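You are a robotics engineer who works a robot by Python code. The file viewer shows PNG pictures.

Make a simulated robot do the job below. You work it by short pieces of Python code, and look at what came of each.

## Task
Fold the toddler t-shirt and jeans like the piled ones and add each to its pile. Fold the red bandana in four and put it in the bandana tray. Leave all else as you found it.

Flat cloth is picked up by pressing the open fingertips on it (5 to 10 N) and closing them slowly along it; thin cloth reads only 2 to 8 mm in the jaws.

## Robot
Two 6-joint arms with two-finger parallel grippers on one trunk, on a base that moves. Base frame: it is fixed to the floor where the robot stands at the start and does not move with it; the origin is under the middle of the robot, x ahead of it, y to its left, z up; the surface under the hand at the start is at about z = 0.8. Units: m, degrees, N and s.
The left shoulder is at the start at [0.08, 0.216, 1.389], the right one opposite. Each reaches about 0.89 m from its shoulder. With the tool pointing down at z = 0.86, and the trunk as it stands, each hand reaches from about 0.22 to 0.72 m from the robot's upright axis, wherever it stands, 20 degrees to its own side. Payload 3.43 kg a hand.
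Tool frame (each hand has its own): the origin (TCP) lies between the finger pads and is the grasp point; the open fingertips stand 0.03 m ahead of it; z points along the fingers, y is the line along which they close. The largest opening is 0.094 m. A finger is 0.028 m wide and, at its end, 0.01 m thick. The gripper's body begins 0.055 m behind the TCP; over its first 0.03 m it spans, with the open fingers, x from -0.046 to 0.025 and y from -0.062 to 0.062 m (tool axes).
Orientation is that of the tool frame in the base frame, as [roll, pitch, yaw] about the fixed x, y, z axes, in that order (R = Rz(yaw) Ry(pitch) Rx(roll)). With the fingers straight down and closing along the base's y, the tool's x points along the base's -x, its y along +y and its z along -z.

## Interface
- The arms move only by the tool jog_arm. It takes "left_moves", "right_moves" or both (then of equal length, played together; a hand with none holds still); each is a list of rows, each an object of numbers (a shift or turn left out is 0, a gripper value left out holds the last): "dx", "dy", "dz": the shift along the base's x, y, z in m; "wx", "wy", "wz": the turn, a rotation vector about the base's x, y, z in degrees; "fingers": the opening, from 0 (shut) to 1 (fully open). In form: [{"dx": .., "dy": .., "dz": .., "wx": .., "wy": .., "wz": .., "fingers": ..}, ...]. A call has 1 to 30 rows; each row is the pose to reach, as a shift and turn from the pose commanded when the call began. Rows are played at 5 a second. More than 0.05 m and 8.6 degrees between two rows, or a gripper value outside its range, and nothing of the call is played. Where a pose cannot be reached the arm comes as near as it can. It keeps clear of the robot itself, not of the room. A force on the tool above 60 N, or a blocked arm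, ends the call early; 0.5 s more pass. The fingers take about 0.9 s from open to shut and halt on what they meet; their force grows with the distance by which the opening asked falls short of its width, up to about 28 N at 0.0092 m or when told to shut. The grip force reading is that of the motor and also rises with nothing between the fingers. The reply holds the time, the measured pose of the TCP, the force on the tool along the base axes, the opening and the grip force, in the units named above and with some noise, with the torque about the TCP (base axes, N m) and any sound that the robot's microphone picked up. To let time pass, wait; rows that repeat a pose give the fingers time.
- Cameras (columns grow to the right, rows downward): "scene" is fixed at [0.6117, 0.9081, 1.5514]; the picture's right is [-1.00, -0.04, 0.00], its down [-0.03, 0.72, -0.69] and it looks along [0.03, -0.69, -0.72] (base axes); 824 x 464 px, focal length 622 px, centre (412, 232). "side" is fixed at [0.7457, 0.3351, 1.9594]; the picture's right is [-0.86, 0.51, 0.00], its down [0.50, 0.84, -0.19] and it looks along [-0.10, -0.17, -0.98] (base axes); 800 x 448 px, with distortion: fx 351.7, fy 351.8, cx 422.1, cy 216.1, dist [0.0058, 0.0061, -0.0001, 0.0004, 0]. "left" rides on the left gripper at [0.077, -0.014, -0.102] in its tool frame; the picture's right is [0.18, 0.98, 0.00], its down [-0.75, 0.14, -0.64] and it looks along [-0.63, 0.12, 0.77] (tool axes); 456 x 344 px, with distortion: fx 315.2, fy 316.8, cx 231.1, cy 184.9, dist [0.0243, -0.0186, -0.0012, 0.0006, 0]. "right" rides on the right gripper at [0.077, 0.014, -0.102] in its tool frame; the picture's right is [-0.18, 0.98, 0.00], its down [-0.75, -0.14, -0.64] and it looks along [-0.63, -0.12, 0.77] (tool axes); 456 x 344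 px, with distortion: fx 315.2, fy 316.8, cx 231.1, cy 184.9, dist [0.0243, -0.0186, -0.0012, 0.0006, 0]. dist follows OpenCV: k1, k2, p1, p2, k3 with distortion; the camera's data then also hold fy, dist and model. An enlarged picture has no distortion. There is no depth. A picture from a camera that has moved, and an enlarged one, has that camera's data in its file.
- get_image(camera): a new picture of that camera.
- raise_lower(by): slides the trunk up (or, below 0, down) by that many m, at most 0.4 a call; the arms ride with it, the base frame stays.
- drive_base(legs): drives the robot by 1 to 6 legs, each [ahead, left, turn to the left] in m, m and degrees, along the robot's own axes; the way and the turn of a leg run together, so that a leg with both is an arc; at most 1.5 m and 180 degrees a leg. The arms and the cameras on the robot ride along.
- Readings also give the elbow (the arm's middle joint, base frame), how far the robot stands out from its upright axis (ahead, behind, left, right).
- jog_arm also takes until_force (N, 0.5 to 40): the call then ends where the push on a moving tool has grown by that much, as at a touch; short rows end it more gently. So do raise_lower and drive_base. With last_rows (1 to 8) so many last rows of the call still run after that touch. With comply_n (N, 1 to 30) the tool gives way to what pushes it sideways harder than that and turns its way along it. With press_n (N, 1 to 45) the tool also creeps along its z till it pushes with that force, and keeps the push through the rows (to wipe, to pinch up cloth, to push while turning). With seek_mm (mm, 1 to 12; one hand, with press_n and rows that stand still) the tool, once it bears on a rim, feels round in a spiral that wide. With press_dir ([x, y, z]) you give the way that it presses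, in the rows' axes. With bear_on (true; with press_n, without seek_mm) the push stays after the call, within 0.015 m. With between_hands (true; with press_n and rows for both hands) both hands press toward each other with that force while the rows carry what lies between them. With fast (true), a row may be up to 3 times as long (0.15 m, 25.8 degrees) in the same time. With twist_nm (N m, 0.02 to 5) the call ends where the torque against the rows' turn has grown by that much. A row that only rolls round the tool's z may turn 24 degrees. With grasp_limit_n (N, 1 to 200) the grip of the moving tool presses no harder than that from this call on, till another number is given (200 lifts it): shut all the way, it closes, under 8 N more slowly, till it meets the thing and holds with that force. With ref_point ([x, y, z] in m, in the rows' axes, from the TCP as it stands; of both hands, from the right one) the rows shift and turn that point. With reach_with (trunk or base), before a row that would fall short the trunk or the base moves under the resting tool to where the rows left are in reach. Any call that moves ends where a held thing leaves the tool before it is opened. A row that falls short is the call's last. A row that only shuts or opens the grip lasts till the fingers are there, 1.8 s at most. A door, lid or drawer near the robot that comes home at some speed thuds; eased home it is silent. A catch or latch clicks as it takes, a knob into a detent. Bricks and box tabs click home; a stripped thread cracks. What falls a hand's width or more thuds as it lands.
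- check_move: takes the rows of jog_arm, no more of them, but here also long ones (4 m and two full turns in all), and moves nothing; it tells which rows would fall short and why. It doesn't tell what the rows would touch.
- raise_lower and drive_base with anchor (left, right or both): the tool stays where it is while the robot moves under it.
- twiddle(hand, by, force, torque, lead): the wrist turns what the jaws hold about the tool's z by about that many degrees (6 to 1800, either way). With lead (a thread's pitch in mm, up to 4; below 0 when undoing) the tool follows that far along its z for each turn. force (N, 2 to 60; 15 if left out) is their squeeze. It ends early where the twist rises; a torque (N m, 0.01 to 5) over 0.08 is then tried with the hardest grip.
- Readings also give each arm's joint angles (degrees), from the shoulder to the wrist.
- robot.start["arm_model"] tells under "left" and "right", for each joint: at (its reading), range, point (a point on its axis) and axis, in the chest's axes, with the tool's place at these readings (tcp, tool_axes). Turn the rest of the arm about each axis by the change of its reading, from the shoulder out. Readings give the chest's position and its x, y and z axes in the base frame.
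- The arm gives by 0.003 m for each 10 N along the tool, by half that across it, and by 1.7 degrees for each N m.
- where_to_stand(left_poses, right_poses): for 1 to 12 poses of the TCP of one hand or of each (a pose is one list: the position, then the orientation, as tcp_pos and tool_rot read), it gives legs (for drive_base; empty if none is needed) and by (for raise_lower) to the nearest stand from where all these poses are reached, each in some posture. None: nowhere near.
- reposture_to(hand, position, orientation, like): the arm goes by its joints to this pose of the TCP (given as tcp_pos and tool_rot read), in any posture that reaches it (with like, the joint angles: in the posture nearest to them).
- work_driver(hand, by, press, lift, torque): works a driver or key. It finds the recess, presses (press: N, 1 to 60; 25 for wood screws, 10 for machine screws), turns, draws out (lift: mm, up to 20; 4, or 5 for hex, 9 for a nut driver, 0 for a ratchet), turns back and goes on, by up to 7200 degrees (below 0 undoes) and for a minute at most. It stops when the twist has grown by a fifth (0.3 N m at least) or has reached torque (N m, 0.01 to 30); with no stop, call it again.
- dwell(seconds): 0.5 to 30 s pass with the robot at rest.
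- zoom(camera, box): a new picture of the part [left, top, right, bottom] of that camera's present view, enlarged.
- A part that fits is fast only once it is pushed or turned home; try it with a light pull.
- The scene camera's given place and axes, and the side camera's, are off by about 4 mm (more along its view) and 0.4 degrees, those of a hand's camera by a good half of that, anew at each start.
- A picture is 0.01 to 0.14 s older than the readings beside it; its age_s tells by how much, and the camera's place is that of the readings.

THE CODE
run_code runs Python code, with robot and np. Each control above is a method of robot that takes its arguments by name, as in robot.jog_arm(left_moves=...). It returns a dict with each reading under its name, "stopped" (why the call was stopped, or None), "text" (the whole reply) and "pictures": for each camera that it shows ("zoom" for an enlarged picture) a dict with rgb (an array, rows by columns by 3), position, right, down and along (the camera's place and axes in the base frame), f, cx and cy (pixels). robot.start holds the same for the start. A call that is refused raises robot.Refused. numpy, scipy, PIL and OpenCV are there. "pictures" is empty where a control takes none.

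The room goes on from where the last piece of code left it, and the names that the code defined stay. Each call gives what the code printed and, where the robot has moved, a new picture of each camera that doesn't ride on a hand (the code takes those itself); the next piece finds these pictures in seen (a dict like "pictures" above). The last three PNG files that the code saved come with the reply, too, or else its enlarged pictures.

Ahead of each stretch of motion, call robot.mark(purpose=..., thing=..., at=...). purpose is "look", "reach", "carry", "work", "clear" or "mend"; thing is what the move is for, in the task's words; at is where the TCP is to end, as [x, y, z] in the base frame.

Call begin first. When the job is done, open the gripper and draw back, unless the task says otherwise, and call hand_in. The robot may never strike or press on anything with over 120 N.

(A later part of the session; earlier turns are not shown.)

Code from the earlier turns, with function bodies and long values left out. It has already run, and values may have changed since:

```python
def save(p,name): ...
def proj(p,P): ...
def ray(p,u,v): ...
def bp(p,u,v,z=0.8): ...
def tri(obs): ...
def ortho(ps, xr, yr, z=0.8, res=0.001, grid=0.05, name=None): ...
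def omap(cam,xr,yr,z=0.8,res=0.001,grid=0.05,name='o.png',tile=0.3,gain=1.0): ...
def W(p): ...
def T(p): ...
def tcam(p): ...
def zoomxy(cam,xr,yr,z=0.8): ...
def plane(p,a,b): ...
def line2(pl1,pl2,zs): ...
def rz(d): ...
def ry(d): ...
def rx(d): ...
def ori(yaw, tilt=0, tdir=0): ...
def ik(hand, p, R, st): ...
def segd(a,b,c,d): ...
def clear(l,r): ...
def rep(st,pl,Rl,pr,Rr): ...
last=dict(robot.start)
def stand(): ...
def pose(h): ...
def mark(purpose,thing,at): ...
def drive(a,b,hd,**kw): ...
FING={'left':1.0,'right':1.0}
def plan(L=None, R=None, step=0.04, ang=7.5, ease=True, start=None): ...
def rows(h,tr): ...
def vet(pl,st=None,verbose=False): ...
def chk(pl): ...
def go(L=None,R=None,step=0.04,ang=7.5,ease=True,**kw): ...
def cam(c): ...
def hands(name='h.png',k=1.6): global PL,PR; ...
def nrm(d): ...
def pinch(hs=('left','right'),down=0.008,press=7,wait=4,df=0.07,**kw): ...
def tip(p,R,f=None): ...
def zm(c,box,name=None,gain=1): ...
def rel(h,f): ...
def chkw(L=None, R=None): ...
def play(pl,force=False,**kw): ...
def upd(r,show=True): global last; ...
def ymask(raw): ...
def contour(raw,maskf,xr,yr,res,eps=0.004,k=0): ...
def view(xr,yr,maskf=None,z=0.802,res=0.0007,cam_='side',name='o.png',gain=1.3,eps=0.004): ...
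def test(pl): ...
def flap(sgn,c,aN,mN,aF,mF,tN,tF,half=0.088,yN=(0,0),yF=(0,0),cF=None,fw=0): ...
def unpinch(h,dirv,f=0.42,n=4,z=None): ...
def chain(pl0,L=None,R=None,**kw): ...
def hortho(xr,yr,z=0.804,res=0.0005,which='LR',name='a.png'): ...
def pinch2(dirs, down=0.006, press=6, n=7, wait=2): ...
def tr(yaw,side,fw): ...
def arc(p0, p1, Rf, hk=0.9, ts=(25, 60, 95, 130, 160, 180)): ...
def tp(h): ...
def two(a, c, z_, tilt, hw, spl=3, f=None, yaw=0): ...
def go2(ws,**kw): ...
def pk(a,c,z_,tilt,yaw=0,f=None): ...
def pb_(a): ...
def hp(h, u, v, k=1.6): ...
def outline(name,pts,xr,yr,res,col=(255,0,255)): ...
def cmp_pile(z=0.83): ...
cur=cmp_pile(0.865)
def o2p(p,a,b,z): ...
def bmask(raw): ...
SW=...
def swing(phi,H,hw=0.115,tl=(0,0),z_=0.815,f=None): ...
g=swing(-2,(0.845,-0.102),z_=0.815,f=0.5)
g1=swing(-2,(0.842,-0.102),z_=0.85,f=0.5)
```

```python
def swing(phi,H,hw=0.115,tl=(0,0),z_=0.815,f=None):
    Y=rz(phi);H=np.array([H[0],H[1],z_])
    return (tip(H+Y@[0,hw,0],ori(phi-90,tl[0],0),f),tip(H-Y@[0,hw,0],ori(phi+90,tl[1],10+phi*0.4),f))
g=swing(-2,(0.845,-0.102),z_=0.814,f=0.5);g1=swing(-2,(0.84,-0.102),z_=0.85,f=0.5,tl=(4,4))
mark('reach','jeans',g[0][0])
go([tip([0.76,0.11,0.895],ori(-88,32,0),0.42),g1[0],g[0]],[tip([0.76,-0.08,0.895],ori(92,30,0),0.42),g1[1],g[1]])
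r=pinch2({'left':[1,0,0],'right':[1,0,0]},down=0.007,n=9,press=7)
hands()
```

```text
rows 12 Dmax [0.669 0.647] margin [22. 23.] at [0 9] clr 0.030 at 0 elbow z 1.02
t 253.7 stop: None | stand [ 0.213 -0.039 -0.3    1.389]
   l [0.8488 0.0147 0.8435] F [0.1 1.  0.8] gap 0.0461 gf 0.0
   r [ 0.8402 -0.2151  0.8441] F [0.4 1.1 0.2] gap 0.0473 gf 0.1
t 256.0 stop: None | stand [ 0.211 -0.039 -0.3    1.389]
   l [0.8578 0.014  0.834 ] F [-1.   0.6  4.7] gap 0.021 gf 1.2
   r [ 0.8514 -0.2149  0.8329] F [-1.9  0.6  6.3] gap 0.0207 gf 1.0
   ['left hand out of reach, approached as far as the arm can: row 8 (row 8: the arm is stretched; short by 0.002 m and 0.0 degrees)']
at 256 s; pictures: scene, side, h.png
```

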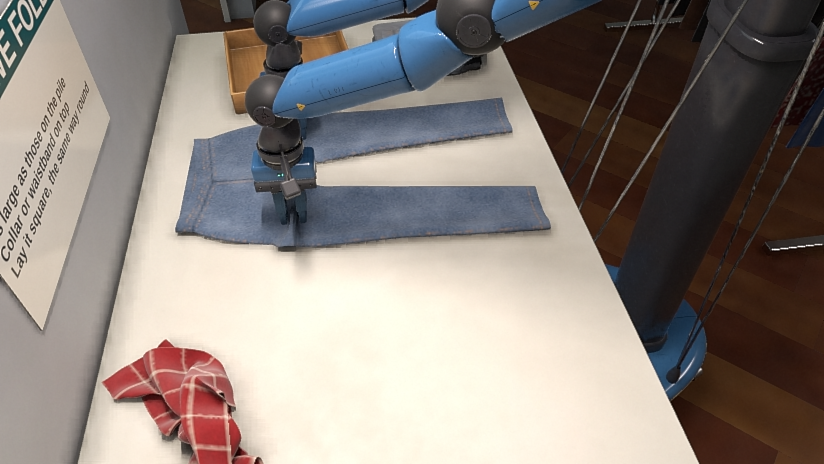

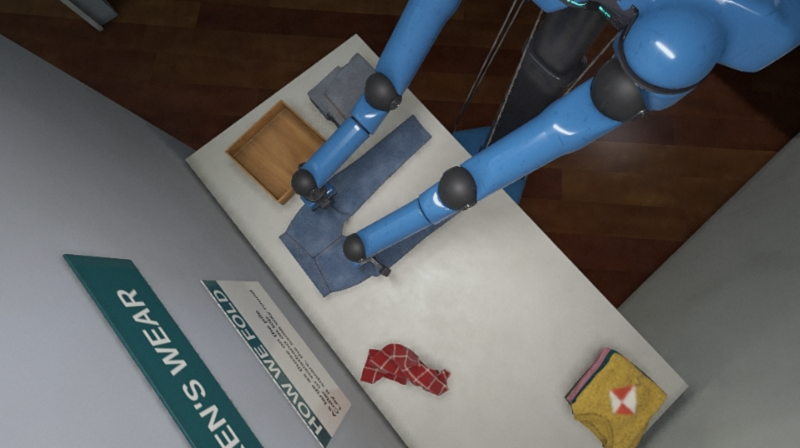

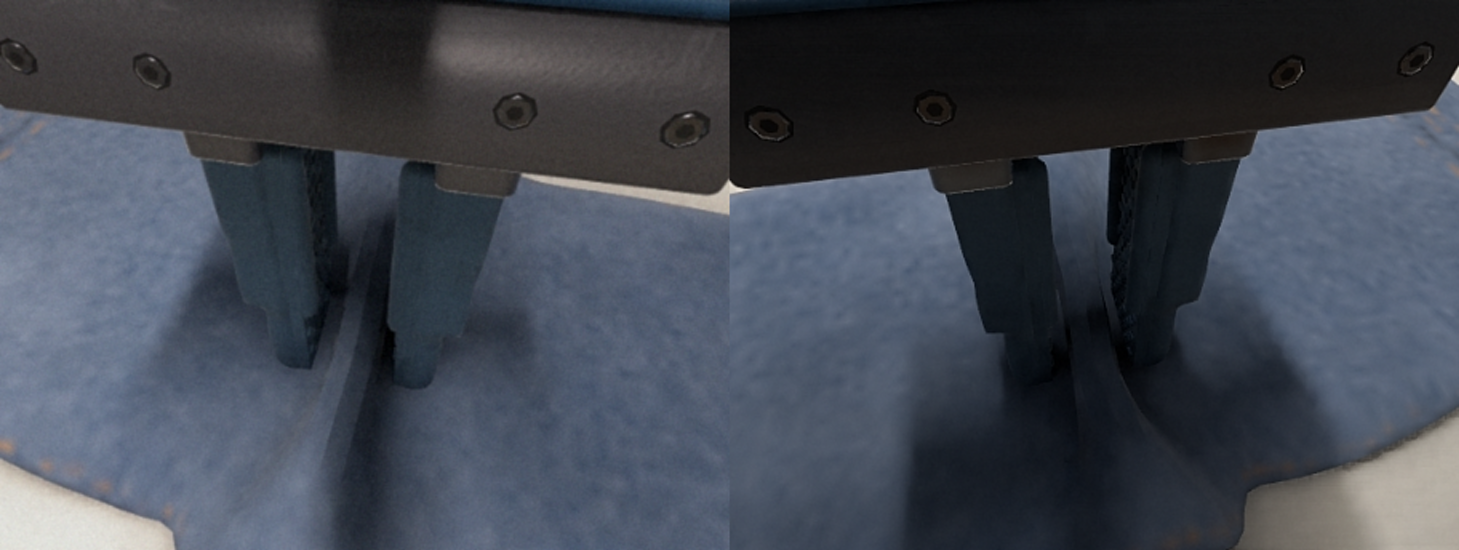

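```python
FING['left']=FING['right']=0.22
mv=[dict(dx=-0.002*i,fingers=0.22*(1-i/4)) for i in range(1,5)];mv.append(dict(mv[-1]))
upd(robot.jog_arm(left_moves=mv,right_moves=mv,press_n=6));FING['left']=FING['right']=0
hands()
assert min(last['left_finger_gap'],last['right_finger_gap'])>0.002
SW=[(3,(0.848,-0.072),(2,4),0.811),(15,(0.838,-0.005),(5,13),0.815),(30,(0.812,0.072),(8,22),0.816),(45,(0.772,0.142),(8,28),0.816)]
ws=[swing(ph,H,tl=tl,z_=z_) for ph,H,tl,z_ in SW]
mark('work','jeans',ws[-1][0][0])
go2(ws,step=0.022,ang=5)
```

```text
t 257.6 stop: None | stand [ 0.212 -0.039 -0.3    1.389]
   l [0.8514 0.0154 0.8339] F [ 1.7 -0.3  4.7] gap 0.0092 gf 28.4
   r [ 0.846  -0.2137  0.8329] F [ 3.5 -1.1  7.4] gap 0.0094 gf 27.9
rows 14 Dmax [0.669 0.654] margin [23. 34.] at [13  0] clr 0.135 at 13 elbow z 1.03
t 261.6 stop: None | stand [ 0.213 -0.039 -0.3    1.389]
   l [0.685  0.2236 0.8418] F [-0.1  1.2 -0.4] gap 0.009 gf 27.8
   r [0.8396 0.0534 0.8385] F [1.9 0.5 1.8] gap 0.009 gf 27.4
at 262 s; pictures: scene, side, h.png
```

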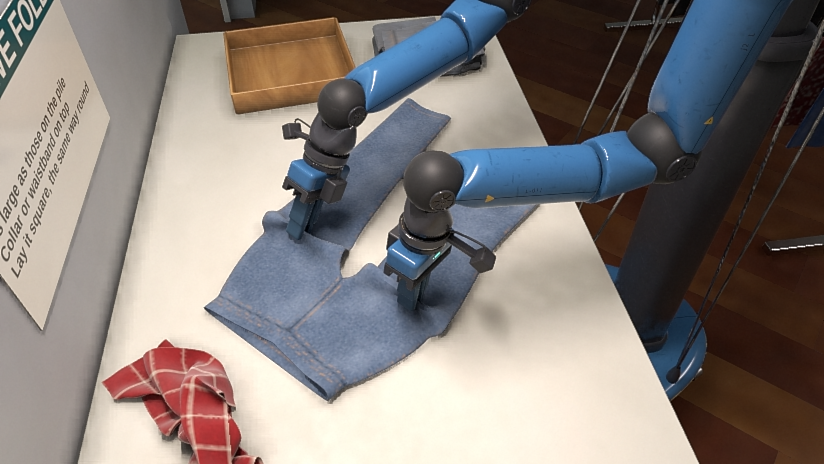

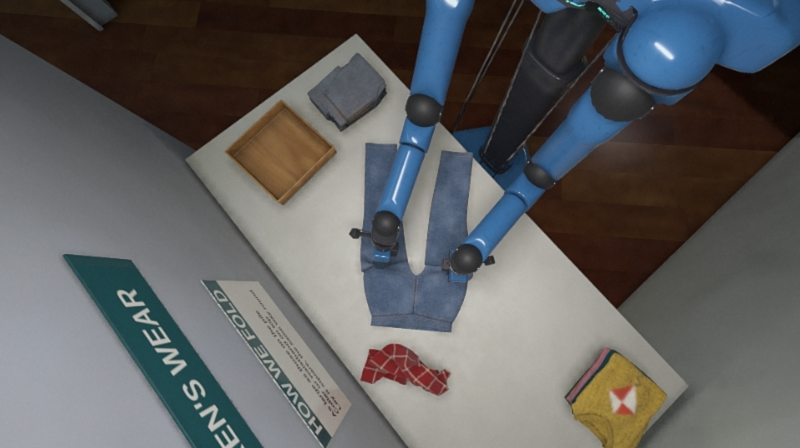

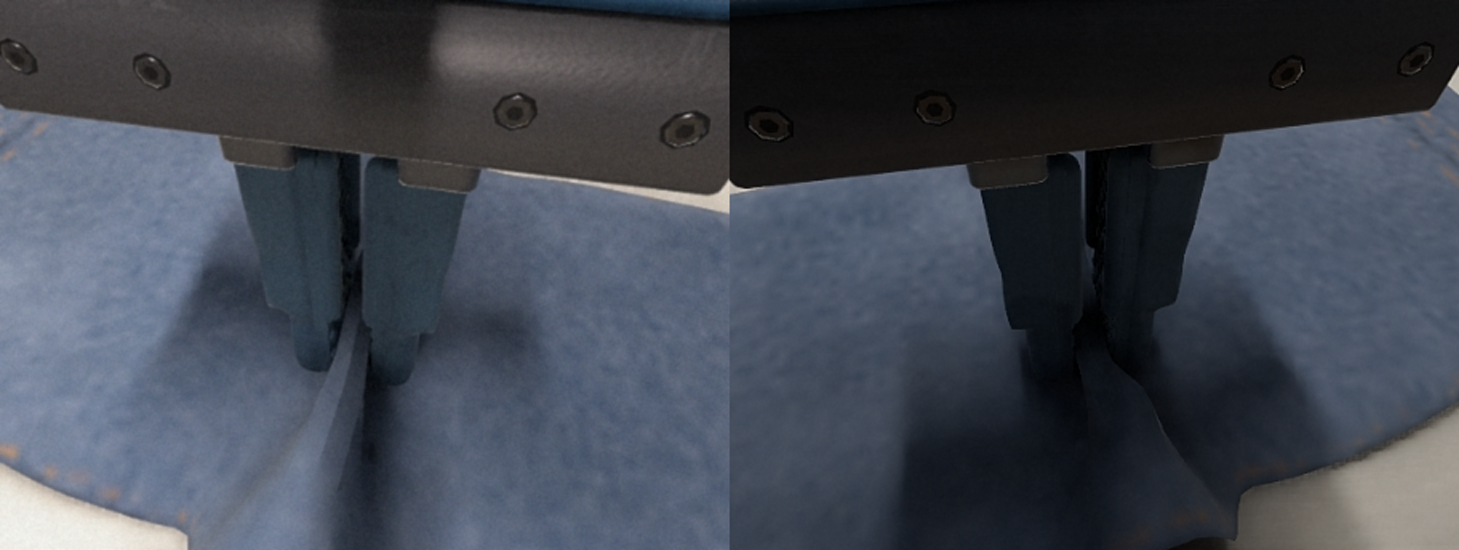

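```python
SW=[(60,(0.712,0.19),(6,31),0.818),(75,(0.66,0.232),(3,33),0.818),(91,(0.607,0.258),(0,33),0.816)]
ws=[swing(ph,H,tl=tl,z_=z_) for ph,H,tl,z_ in SW]
mark('work','jeans',ws[-1][0][0])
go2(ws,step=0.022,ang=5)
_=view((0.34,0.98),(-0.34,0.56),z=0.805,res=0.0008,name='a.png')
_=view((0.34,0.98),(-0.34,0.56),z=0.805,res=0.0008,name='b.png',cam_='scene')
```

```text
rows 12 Dmax [0.495 0.661] margin [16. 41.] at [10 11] clr 0.071 at 11 elbow z 1.02
t 264.7 stop: None | stand [ 0.213 -0.039 -0.4    1.389]
   l [0.4924 0.2565 0.8461] F [ 1.2  0.6 -0.1] gap 0.0085 gf 27.3
   r [0.7102 0.2484 0.8414] F [1.  0.4 0. ] gap 0.0083 gf 25.0
at 265 s; pictures: scene, side, a.png, b.png
```

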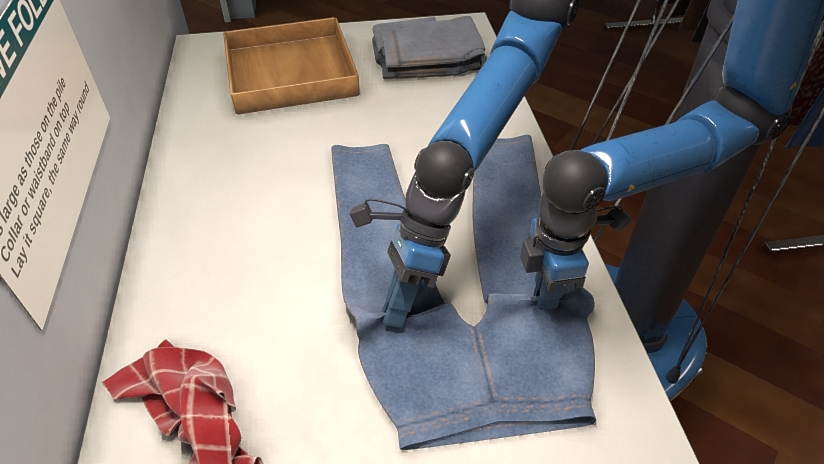

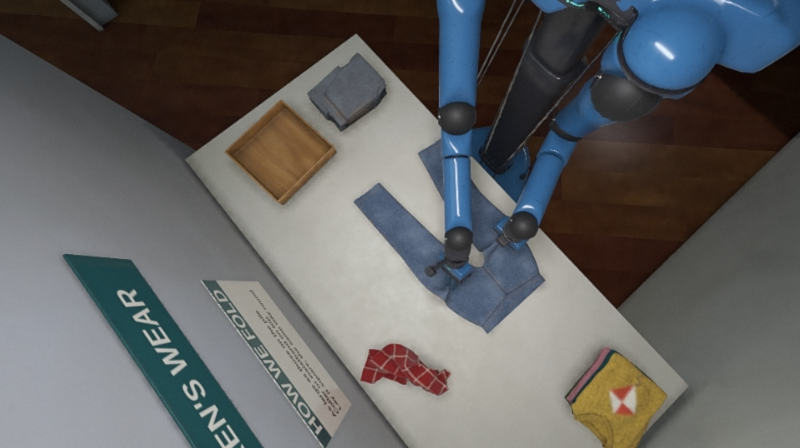

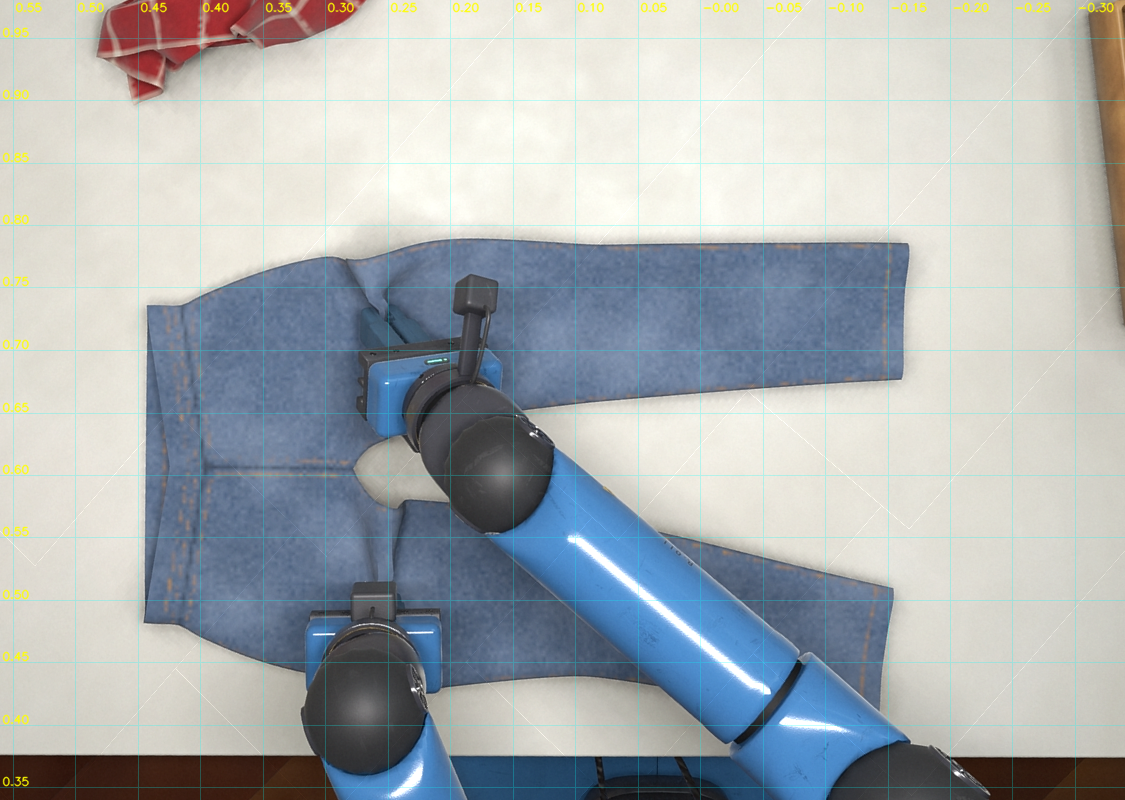

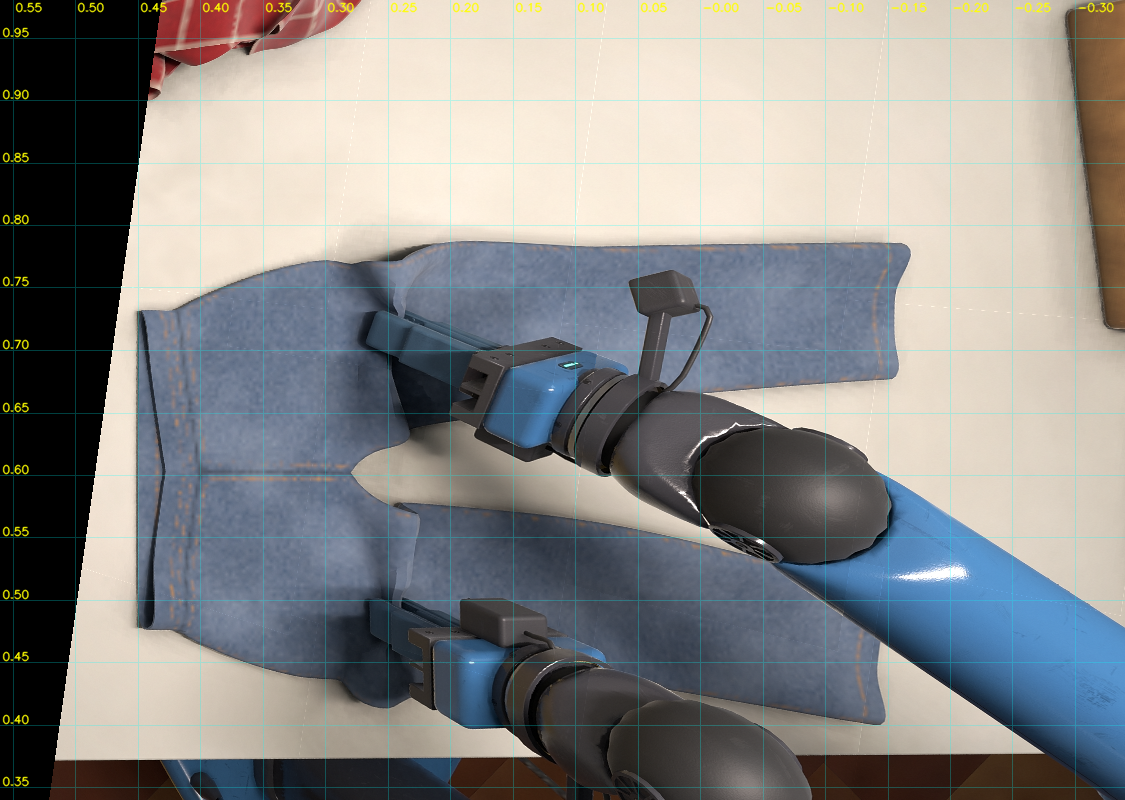

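```python
pl0={'left':unpinch('left',[0,1,0],f=0.45,n=4,z=0.838),'right':unpinch('right',[0,1,0],f=0.45,n=4,z=0.841)}
off=np.array([-0.035,0.175,0])
pl=chain(pl0,[([0.50,0.275,0.885],ori(-8),0.45),([0.66,0.25,0.895],ori(-50),0.45),(np.array([0.74,0.385,0.89])-off,ori(-75),0.45)],
             [([0.705,0.255,0.885],ori(175,28,45),0.45),([0.75,-0.02,0.895],ori(130,12,30),0.45),(np.array([0.77,-0.11,0.89])-off,ori(90),0.45)],step=0.042)
mark('reach','jeans',[0.74,0.385,0.89])
play(pl)
drive(0.18,0.136,0)
hands()
_=view((0.34,0.98),(-0.34,0.56),z=0.805,res=0.0008,name='a.png')
_=view((0.34,0.98),(-0.34,0.56),z=0.805,res=0.0008,name='b.png',cam_='scene')
```

```text
rows 22 Dmax [0.565 0.674] margin [ 5. 16.] at [11 20] clr 0.067 at 7 elbow z 1.02
left hand would fall short: row 1, 2, 3, 4, 5, 6, 7 (row 1: the arm would meet the robot's body; short by 0.006 m and 0.0 degrees; the last pose is in reach with the trunk moved by -0.05 m; with reach_with the robot looks for a place from which the rows are in reach)
Traceback (most recent call last):
  File "code78", line 7, in <module>
    play(pl)
    ~~~~^^^^
  File "code20", line 10, in play
    if not force: raise RuntimeError('short')
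                  ^^^^^^^^^^^^^^^^^^^^^^^^^^^
RuntimeError: short
at 265 s; pictures: scene, side
```

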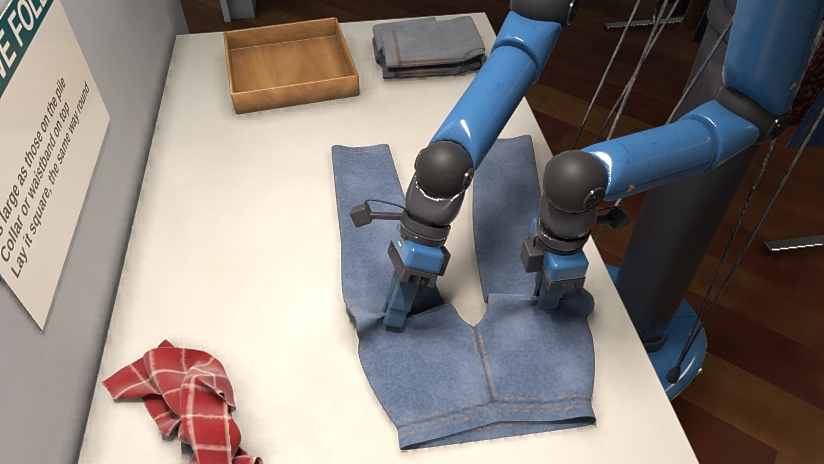

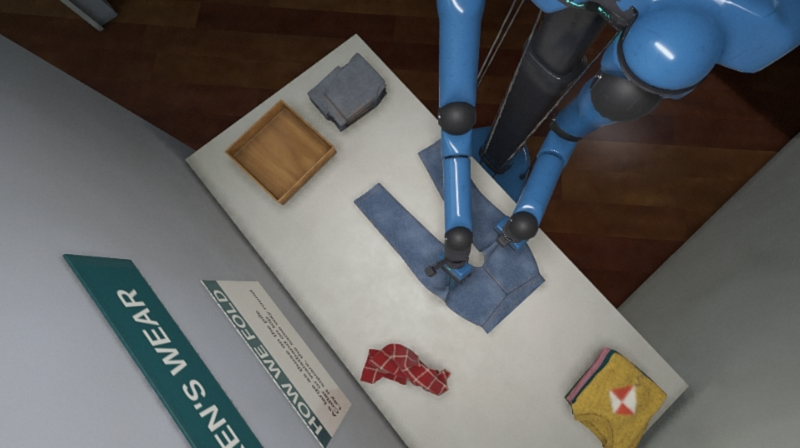

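```python
mark('work','jeans',[0.492,0.257,0.84])
drive(0.17,0.135,0,anchor='both')
pR=tp('right');pL=tp('left')
pl0=plan([tip([pL[0],pL[1],0.808],ori(1),0)],[tip([pR[0],pR[1],0.808],ori(181,4,45),0)],ang=7)
def unp(q,dirv,f=0.45,n=4):
    p,Rm,_=q;dirv=np.asarray(dirv,float)
    o=[(p+dirv*0.04*f*i/n,Rm,0.09+(f-0.09)*i/n) for i in range(1,n+1)];return o+[(o[-1][0]+[0,0,0.005],Rm,f)]
pl0={h:pl0[h]+unp(pl0[h][-1],[0,1,0]) for h in pl0}
play(pl0)
go([([0.495,0.28,0.88],ori(-8),0.45),([0.62,0.39,0.895],ori(-50),0.45),([0.735,0.385,0.89],ori(-75),0.45)],
   [([0.725,0.26,0.88],ori(172,3,45),0.45),([0.75,0.03,0.895],ori(125),0.45),([0.765,-0.11,0.89],ori(90),0.45)],step=0.042)
hands()
_=view((0.34,0.98),(-0.34,0.56),z=0.805,res=0.0008,name='a.png')
_=view((0.34,0.98),(-0.34,0.56),z=0.805,res=0.0008,name='b.png',cam_='scene')
```

```text
t 268.8 stop: None | stand [ 0.171  0.135 -0.5    1.389]
   l [0.4931 0.2538 0.8457] F [-0.1  0.4  0.2] gap 0.0085 gf 26.3
   r [0.7121 0.2448 0.8413] F [1.8 1.  0.7] gap 0.0083 gf 25.8
rows 11 Dmax [0.432 0.673] margin [15. 22.] at [0 0] clr 0.044 at 3 elbow z 1.03
t 272.0 stop: None | stand [ 0.171  0.133 -0.5    1.389]
   l [0.4928 0.271  0.8435] F [-1.3  1.4 -0.5] gap 0.0427 gf 0.0
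   r [0.7215 0.273  0.8426] F [1.7 0.2 0.2] gap 0.0424 gf 0.1
rows 14 Dmax [0.566 0.662] margin [ 5. 15.] at [6 9] clr 0.051 at 0 elbow z 1.02
t 275.4 stop: None | stand [ 0.171  0.134 -0.5    1.389]
   l [0.7345 0.385  0.8895] F [-0.9  0.2  0.7] gap 0.0427 gf 0.1
   r [ 0.765  -0.1096  0.8902] F [2.1 1.4 0.7] gap 0.0424 gf 0.1
at 275 s; pictures: scene, side, h.png, a.png, b.png
```

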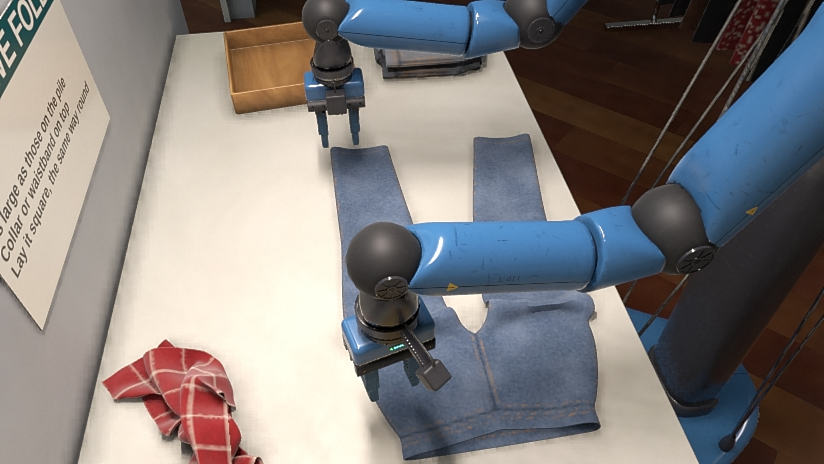

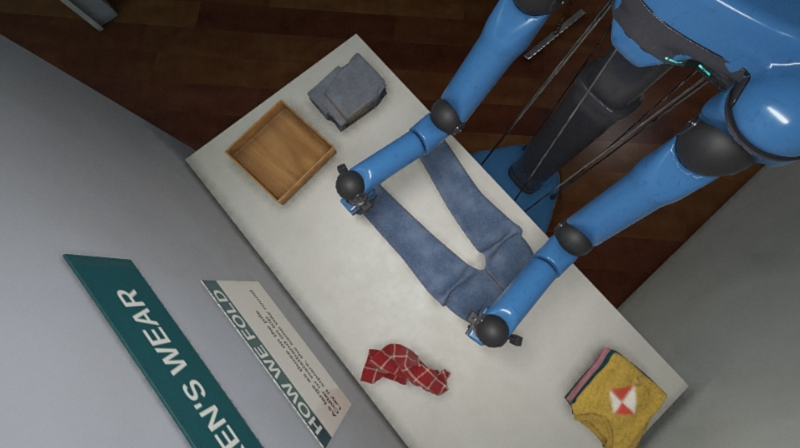

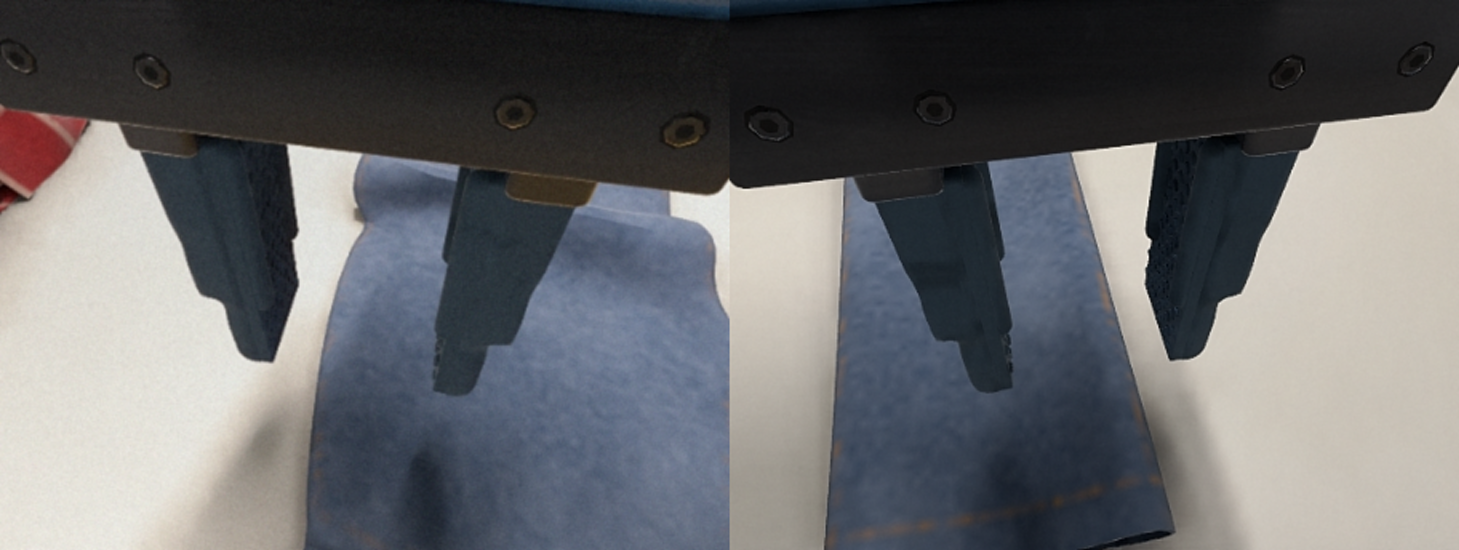

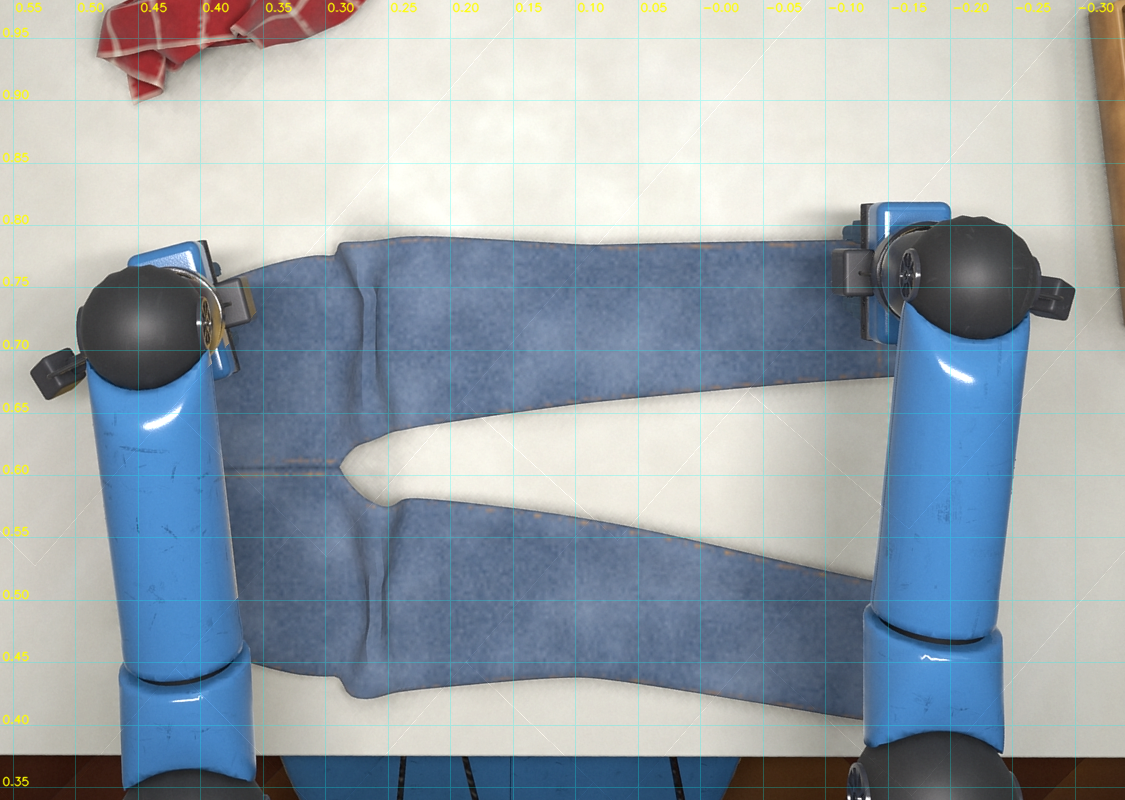

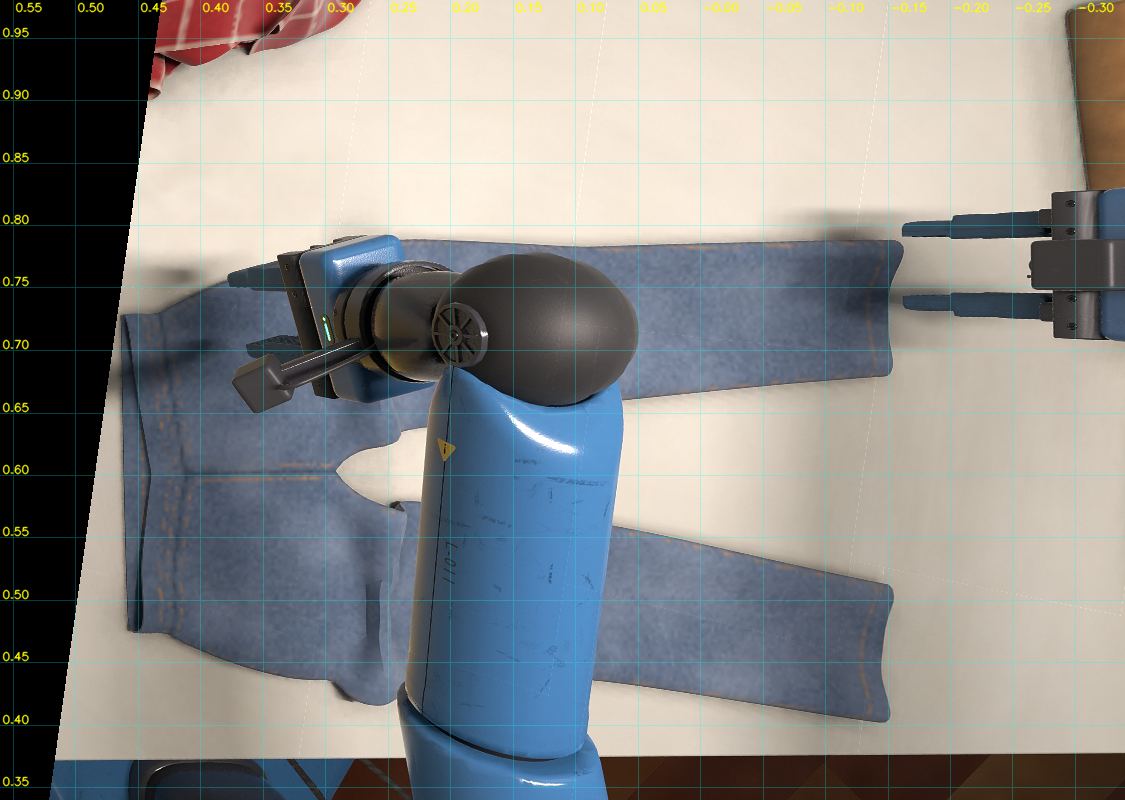

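```python
hortho([(0.64,0.84),(0.66,0.86)],[(0.22,0.48),(-0.2,0.06)],res=0.00035,z=0.804)
```

```text
at 275 s; pictures: a.png
```

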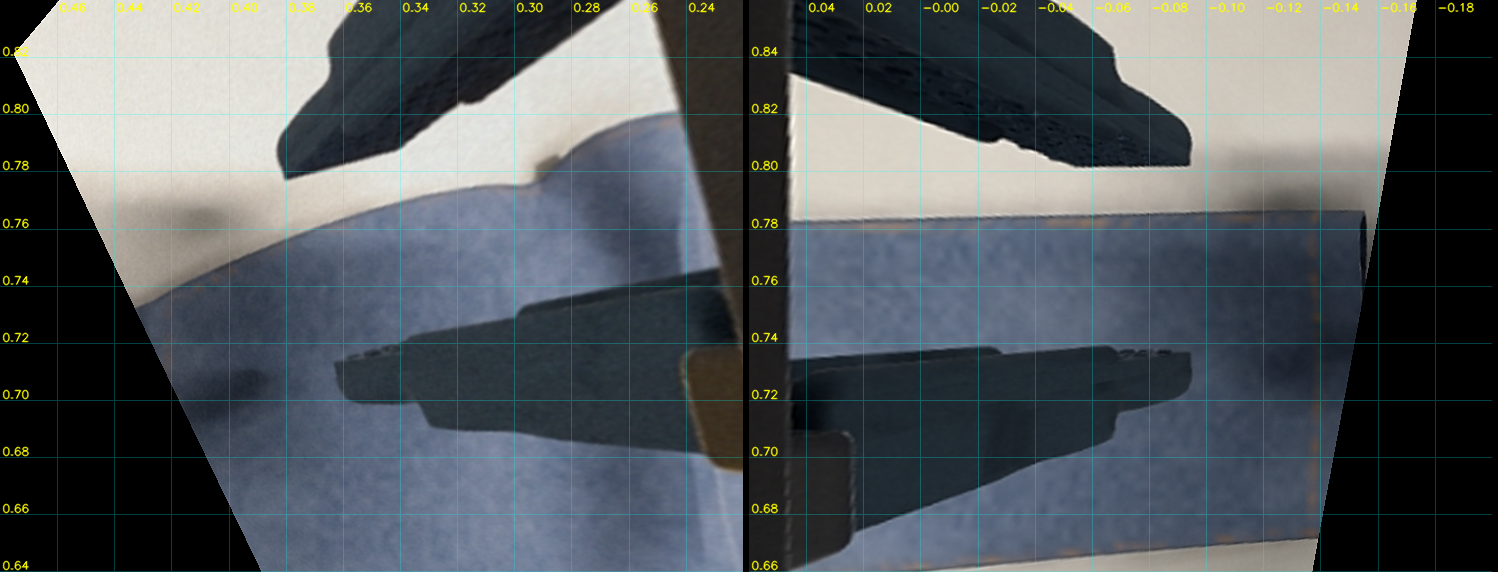

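```python
RLg=ori(-72,6,198);RRg=ori(90,6,180)
Lw=[tip([0.743,0.376,0.835],RLg,0.41),tip([0.744,0.375,0.812],RLg,0.41)]
Rw=[tip([0.770,-0.097,0.835],RRg,0.41),tip([0.771,-0.095,0.812],RRg,0.41)]
mark('reach','jeans',Lw[-1][0])
go(Lw,Rw,step=0.015)
r=pinch2({'left':[-0.95,-0.31,0],'right':[-1,0,0]},down=0.008,n=8,press=7)
hands()
```

```text
rows 5 Dmax [0.62  0.646] margin [13. 17.] at [0 0] clr 0.315 at 0 elbow z 1.07
t 276.9 stop: None | stand [ 0.171  0.133 -0.5    1.389]
   l [0.7482 0.3764 0.8419] F [-0.8  0.  -0.1] gap 0.0398 gf 0.0
   r [ 0.7745 -0.0951  0.8414] F [ 1.   0.9 -0.4] gap 0.0388 gf 0.0
t 279.5 stop: None | stand [ 0.17   0.133 -0.5    1.389]
   l [0.7318 0.371  0.8329] F [3.2 0.8 6.5] gap 0.0064 gf 4.8
   r [ 0.758  -0.0952  0.8318] F [ 3.8 -0.4  7. ] gap 0.009 gf 11.4
at 280 s; pictures: scene, side, h.png
```

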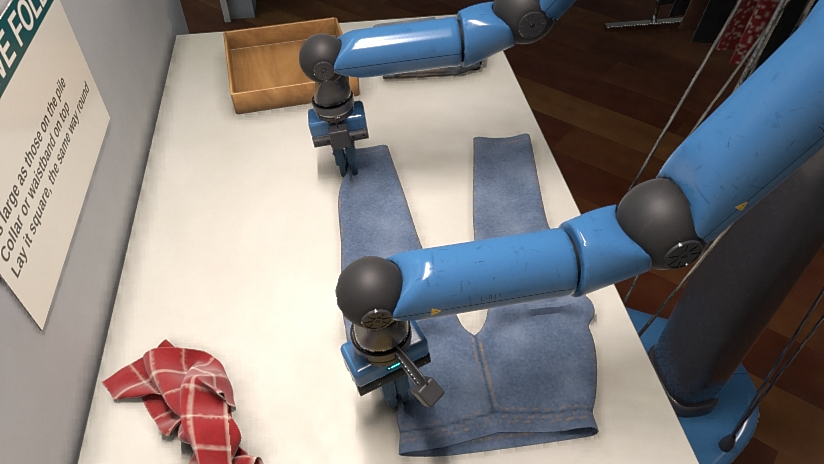

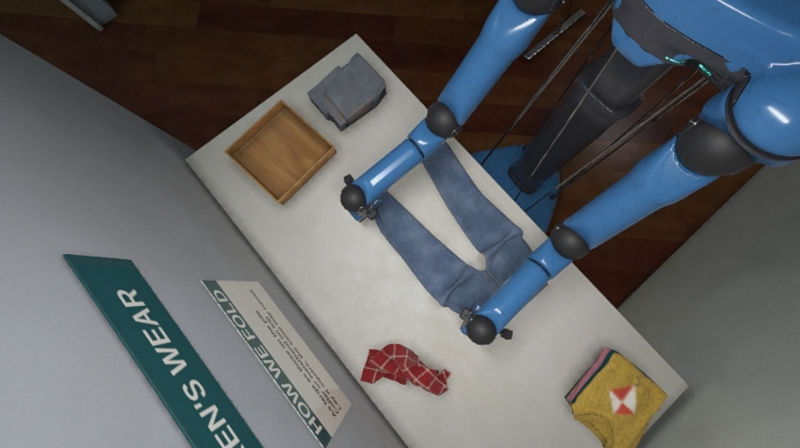

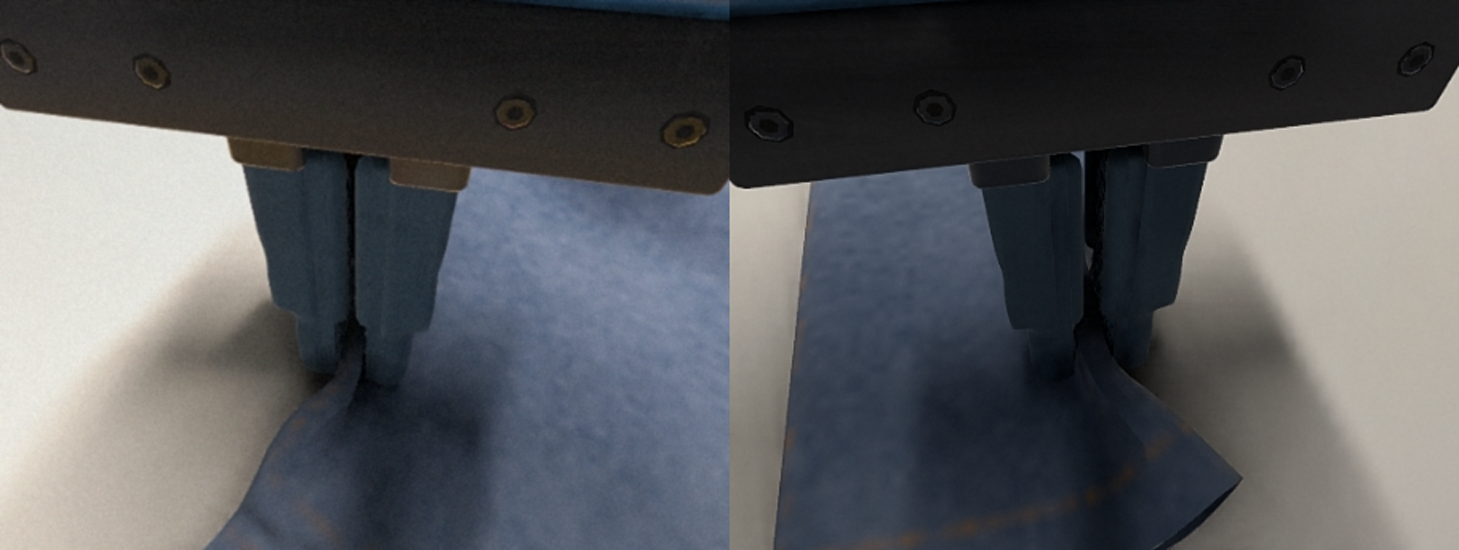

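```python
def lf(aL,zL,aR,zR,t,yL=-90,bL=0.397,bR=-0.095,f=None):
    return (tip([aL,bL,zL],ry(-t)@ori(yL),f),tip([aR,bR,zR],ry(-t)@ori(90),f))
ws=[lf(0.728,0.812,0.755,0.812,-5,-73,bL=0.385),lf(0.726,0.828,0.752,0.828,0,-76),lf(0.705,0.878,0.725,0.872,16,-82),lf(0.665,0.912,0.665,0.903,32,-88)]
mark('work','jeans',ws[-1][0][0])
go2(ws,step=0.02)
za=zm('scene',[300,100,640,464],'a.png')
s=stand();drive(s[0]-0.125,s[1],0)
za=zm('scene',[360,100,700,464],'b.png')
hands()
```

```text
rows 10 Dmax [0.607 0.633] margin [18. 20.] at [1 2] clr 0.312 at 9 elbow z 1.02
t 282.0 stop: None | stand [ 0.171  0.133 -0.5    1.389]
   l [0.6478 0.3972 0.9341] F [-0.2 -0.8 -0.2] gap 0.0028 gf 28.1
   r [ 0.6473 -0.0953  0.9244] F [ 3.4 -0.5  0.1] gap 0.0078 gf 8.9
t 284.2 stop: None | stand [0.045 0.133 0.1   1.389]
   l [0.52   0.4008 0.9341] F [-1.   0.2  0.8] gap 0.0028 gf 28.8
   r [ 0.5238 -0.0912  0.9243] F [ 1.6 -0.2 -0.7] gap 0.0078 gf 9.1
at 285 s; pictures: scene, side, a.png, b.png, h.png
```

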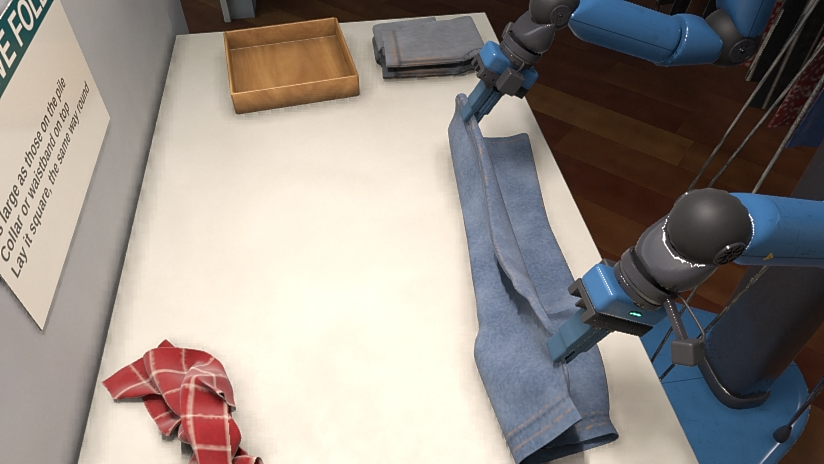

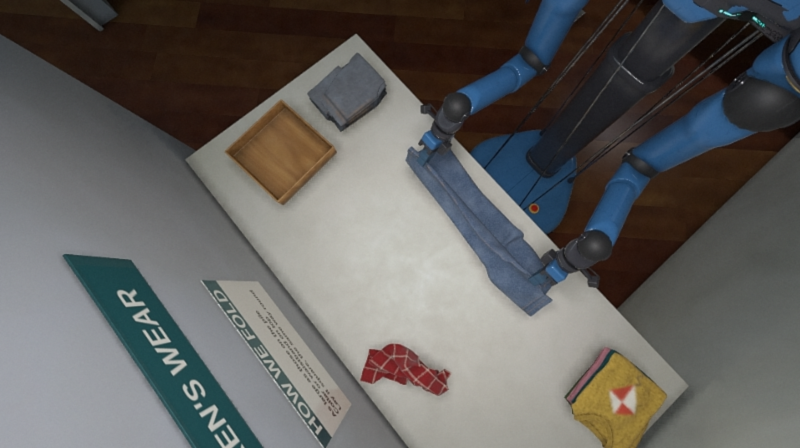

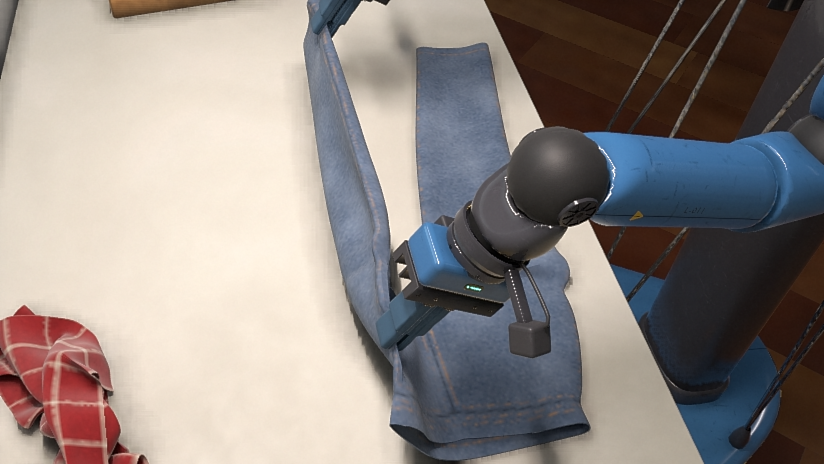

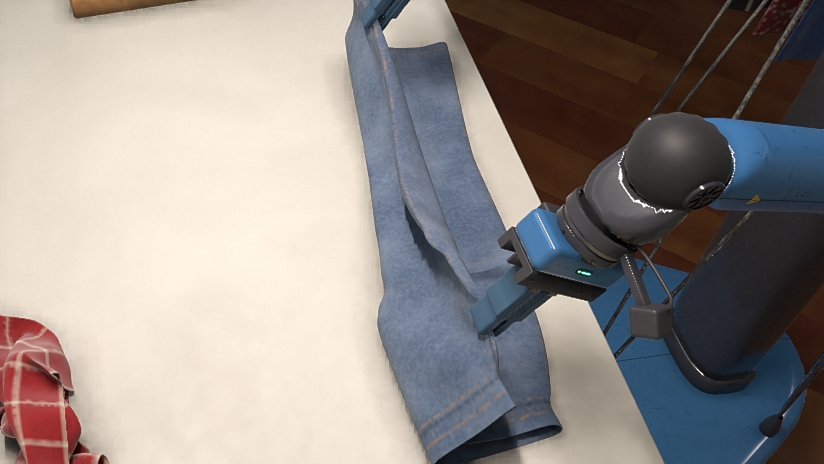

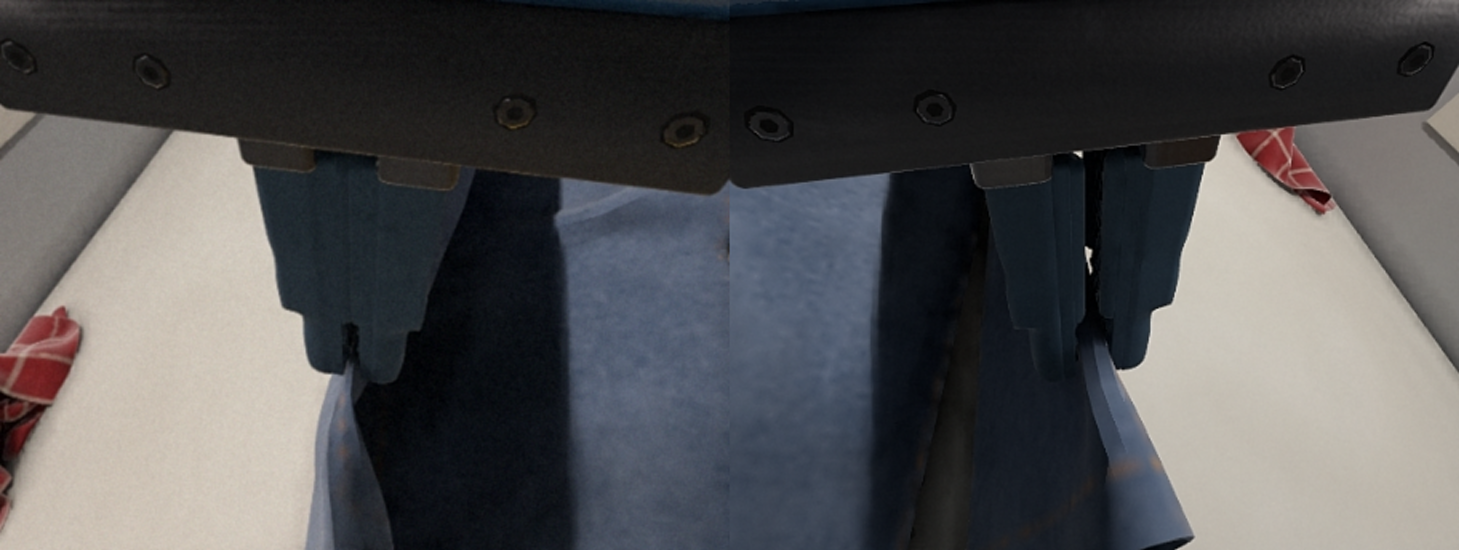

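```python
ws=[lf(0.495,0.885,0.485,0.878,52,-98,bL=0.394,bR=-0.091),lf(0.472,0.85,0.455,0.848,67,-104,bL=0.390,bR=-0.09),lf(0.464,0.824,0.441,0.824,74,-106,bL=0.388,bR=-0.09)]
mark('work','jeans',ws[-1][0][0])
go2(ws,step=0.016,ang=6)
hands()
_=view((0.34,0.72),(-0.24,0.56),z=0.808,res=0.0007,name='a.png')
za=zm('scene',[400,100,700,464],'b.png')
```

```text
rows 11 Dmax [0.514 0.508] margin [ 0. -0.] at [8 8] clr 0.253 at 10 elbow z 1.03
left hand would fall short: row 8, 9, 10, 11 (row 8: the arm would meet the robot's body; short by 0.004 m and 1.0 degrees; the last pose is in reach with the trunk moved by 0.05 m; with reach_with the robot looks for a place from which the rows are in reach)
right hand would fall short: row 9, 10, 11 (row 9: the arm can't take that pose from this posture; short by 0.004 m and 1.0 degrees; another posture of the arm reaches the last pose; with reach_with the robot looks for a place from which the rows are in reach)
Traceback (most recent call last):
  File "code83", line 4, in <module>
    go2(ws,step=0.016,ang=6)
    ~~~^^^^^^^^^^^^^^^^^^^^^
  File "code59", line 6, in go2
    def go2(ws,**kw): return go([w[0] for w in ws],[w[1] for w in ws],**kw)
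                             ~~^^^^^^^^^^^^^^^^^^^^^^^^^^^^^^^^^^^^^^^^^^^^
  File "code8", line 83, in go
    def go(L=None,R=None,step=0.04,ang=7.5,ease=True,**kw): return play(plan(L,R,step,ang,ease),**kw)
                                                                   ~~~~^^^^^^^^^^^^^^^^^^^^^^^^^^^^^^
  File "code20", line 10, in play
    if not force: raise RuntimeError('short')
                  ^^^^^^^^^^^^^^^^^^^^^^^^^^^
RuntimeError: short
at 285 s; pictures: scene, side
```

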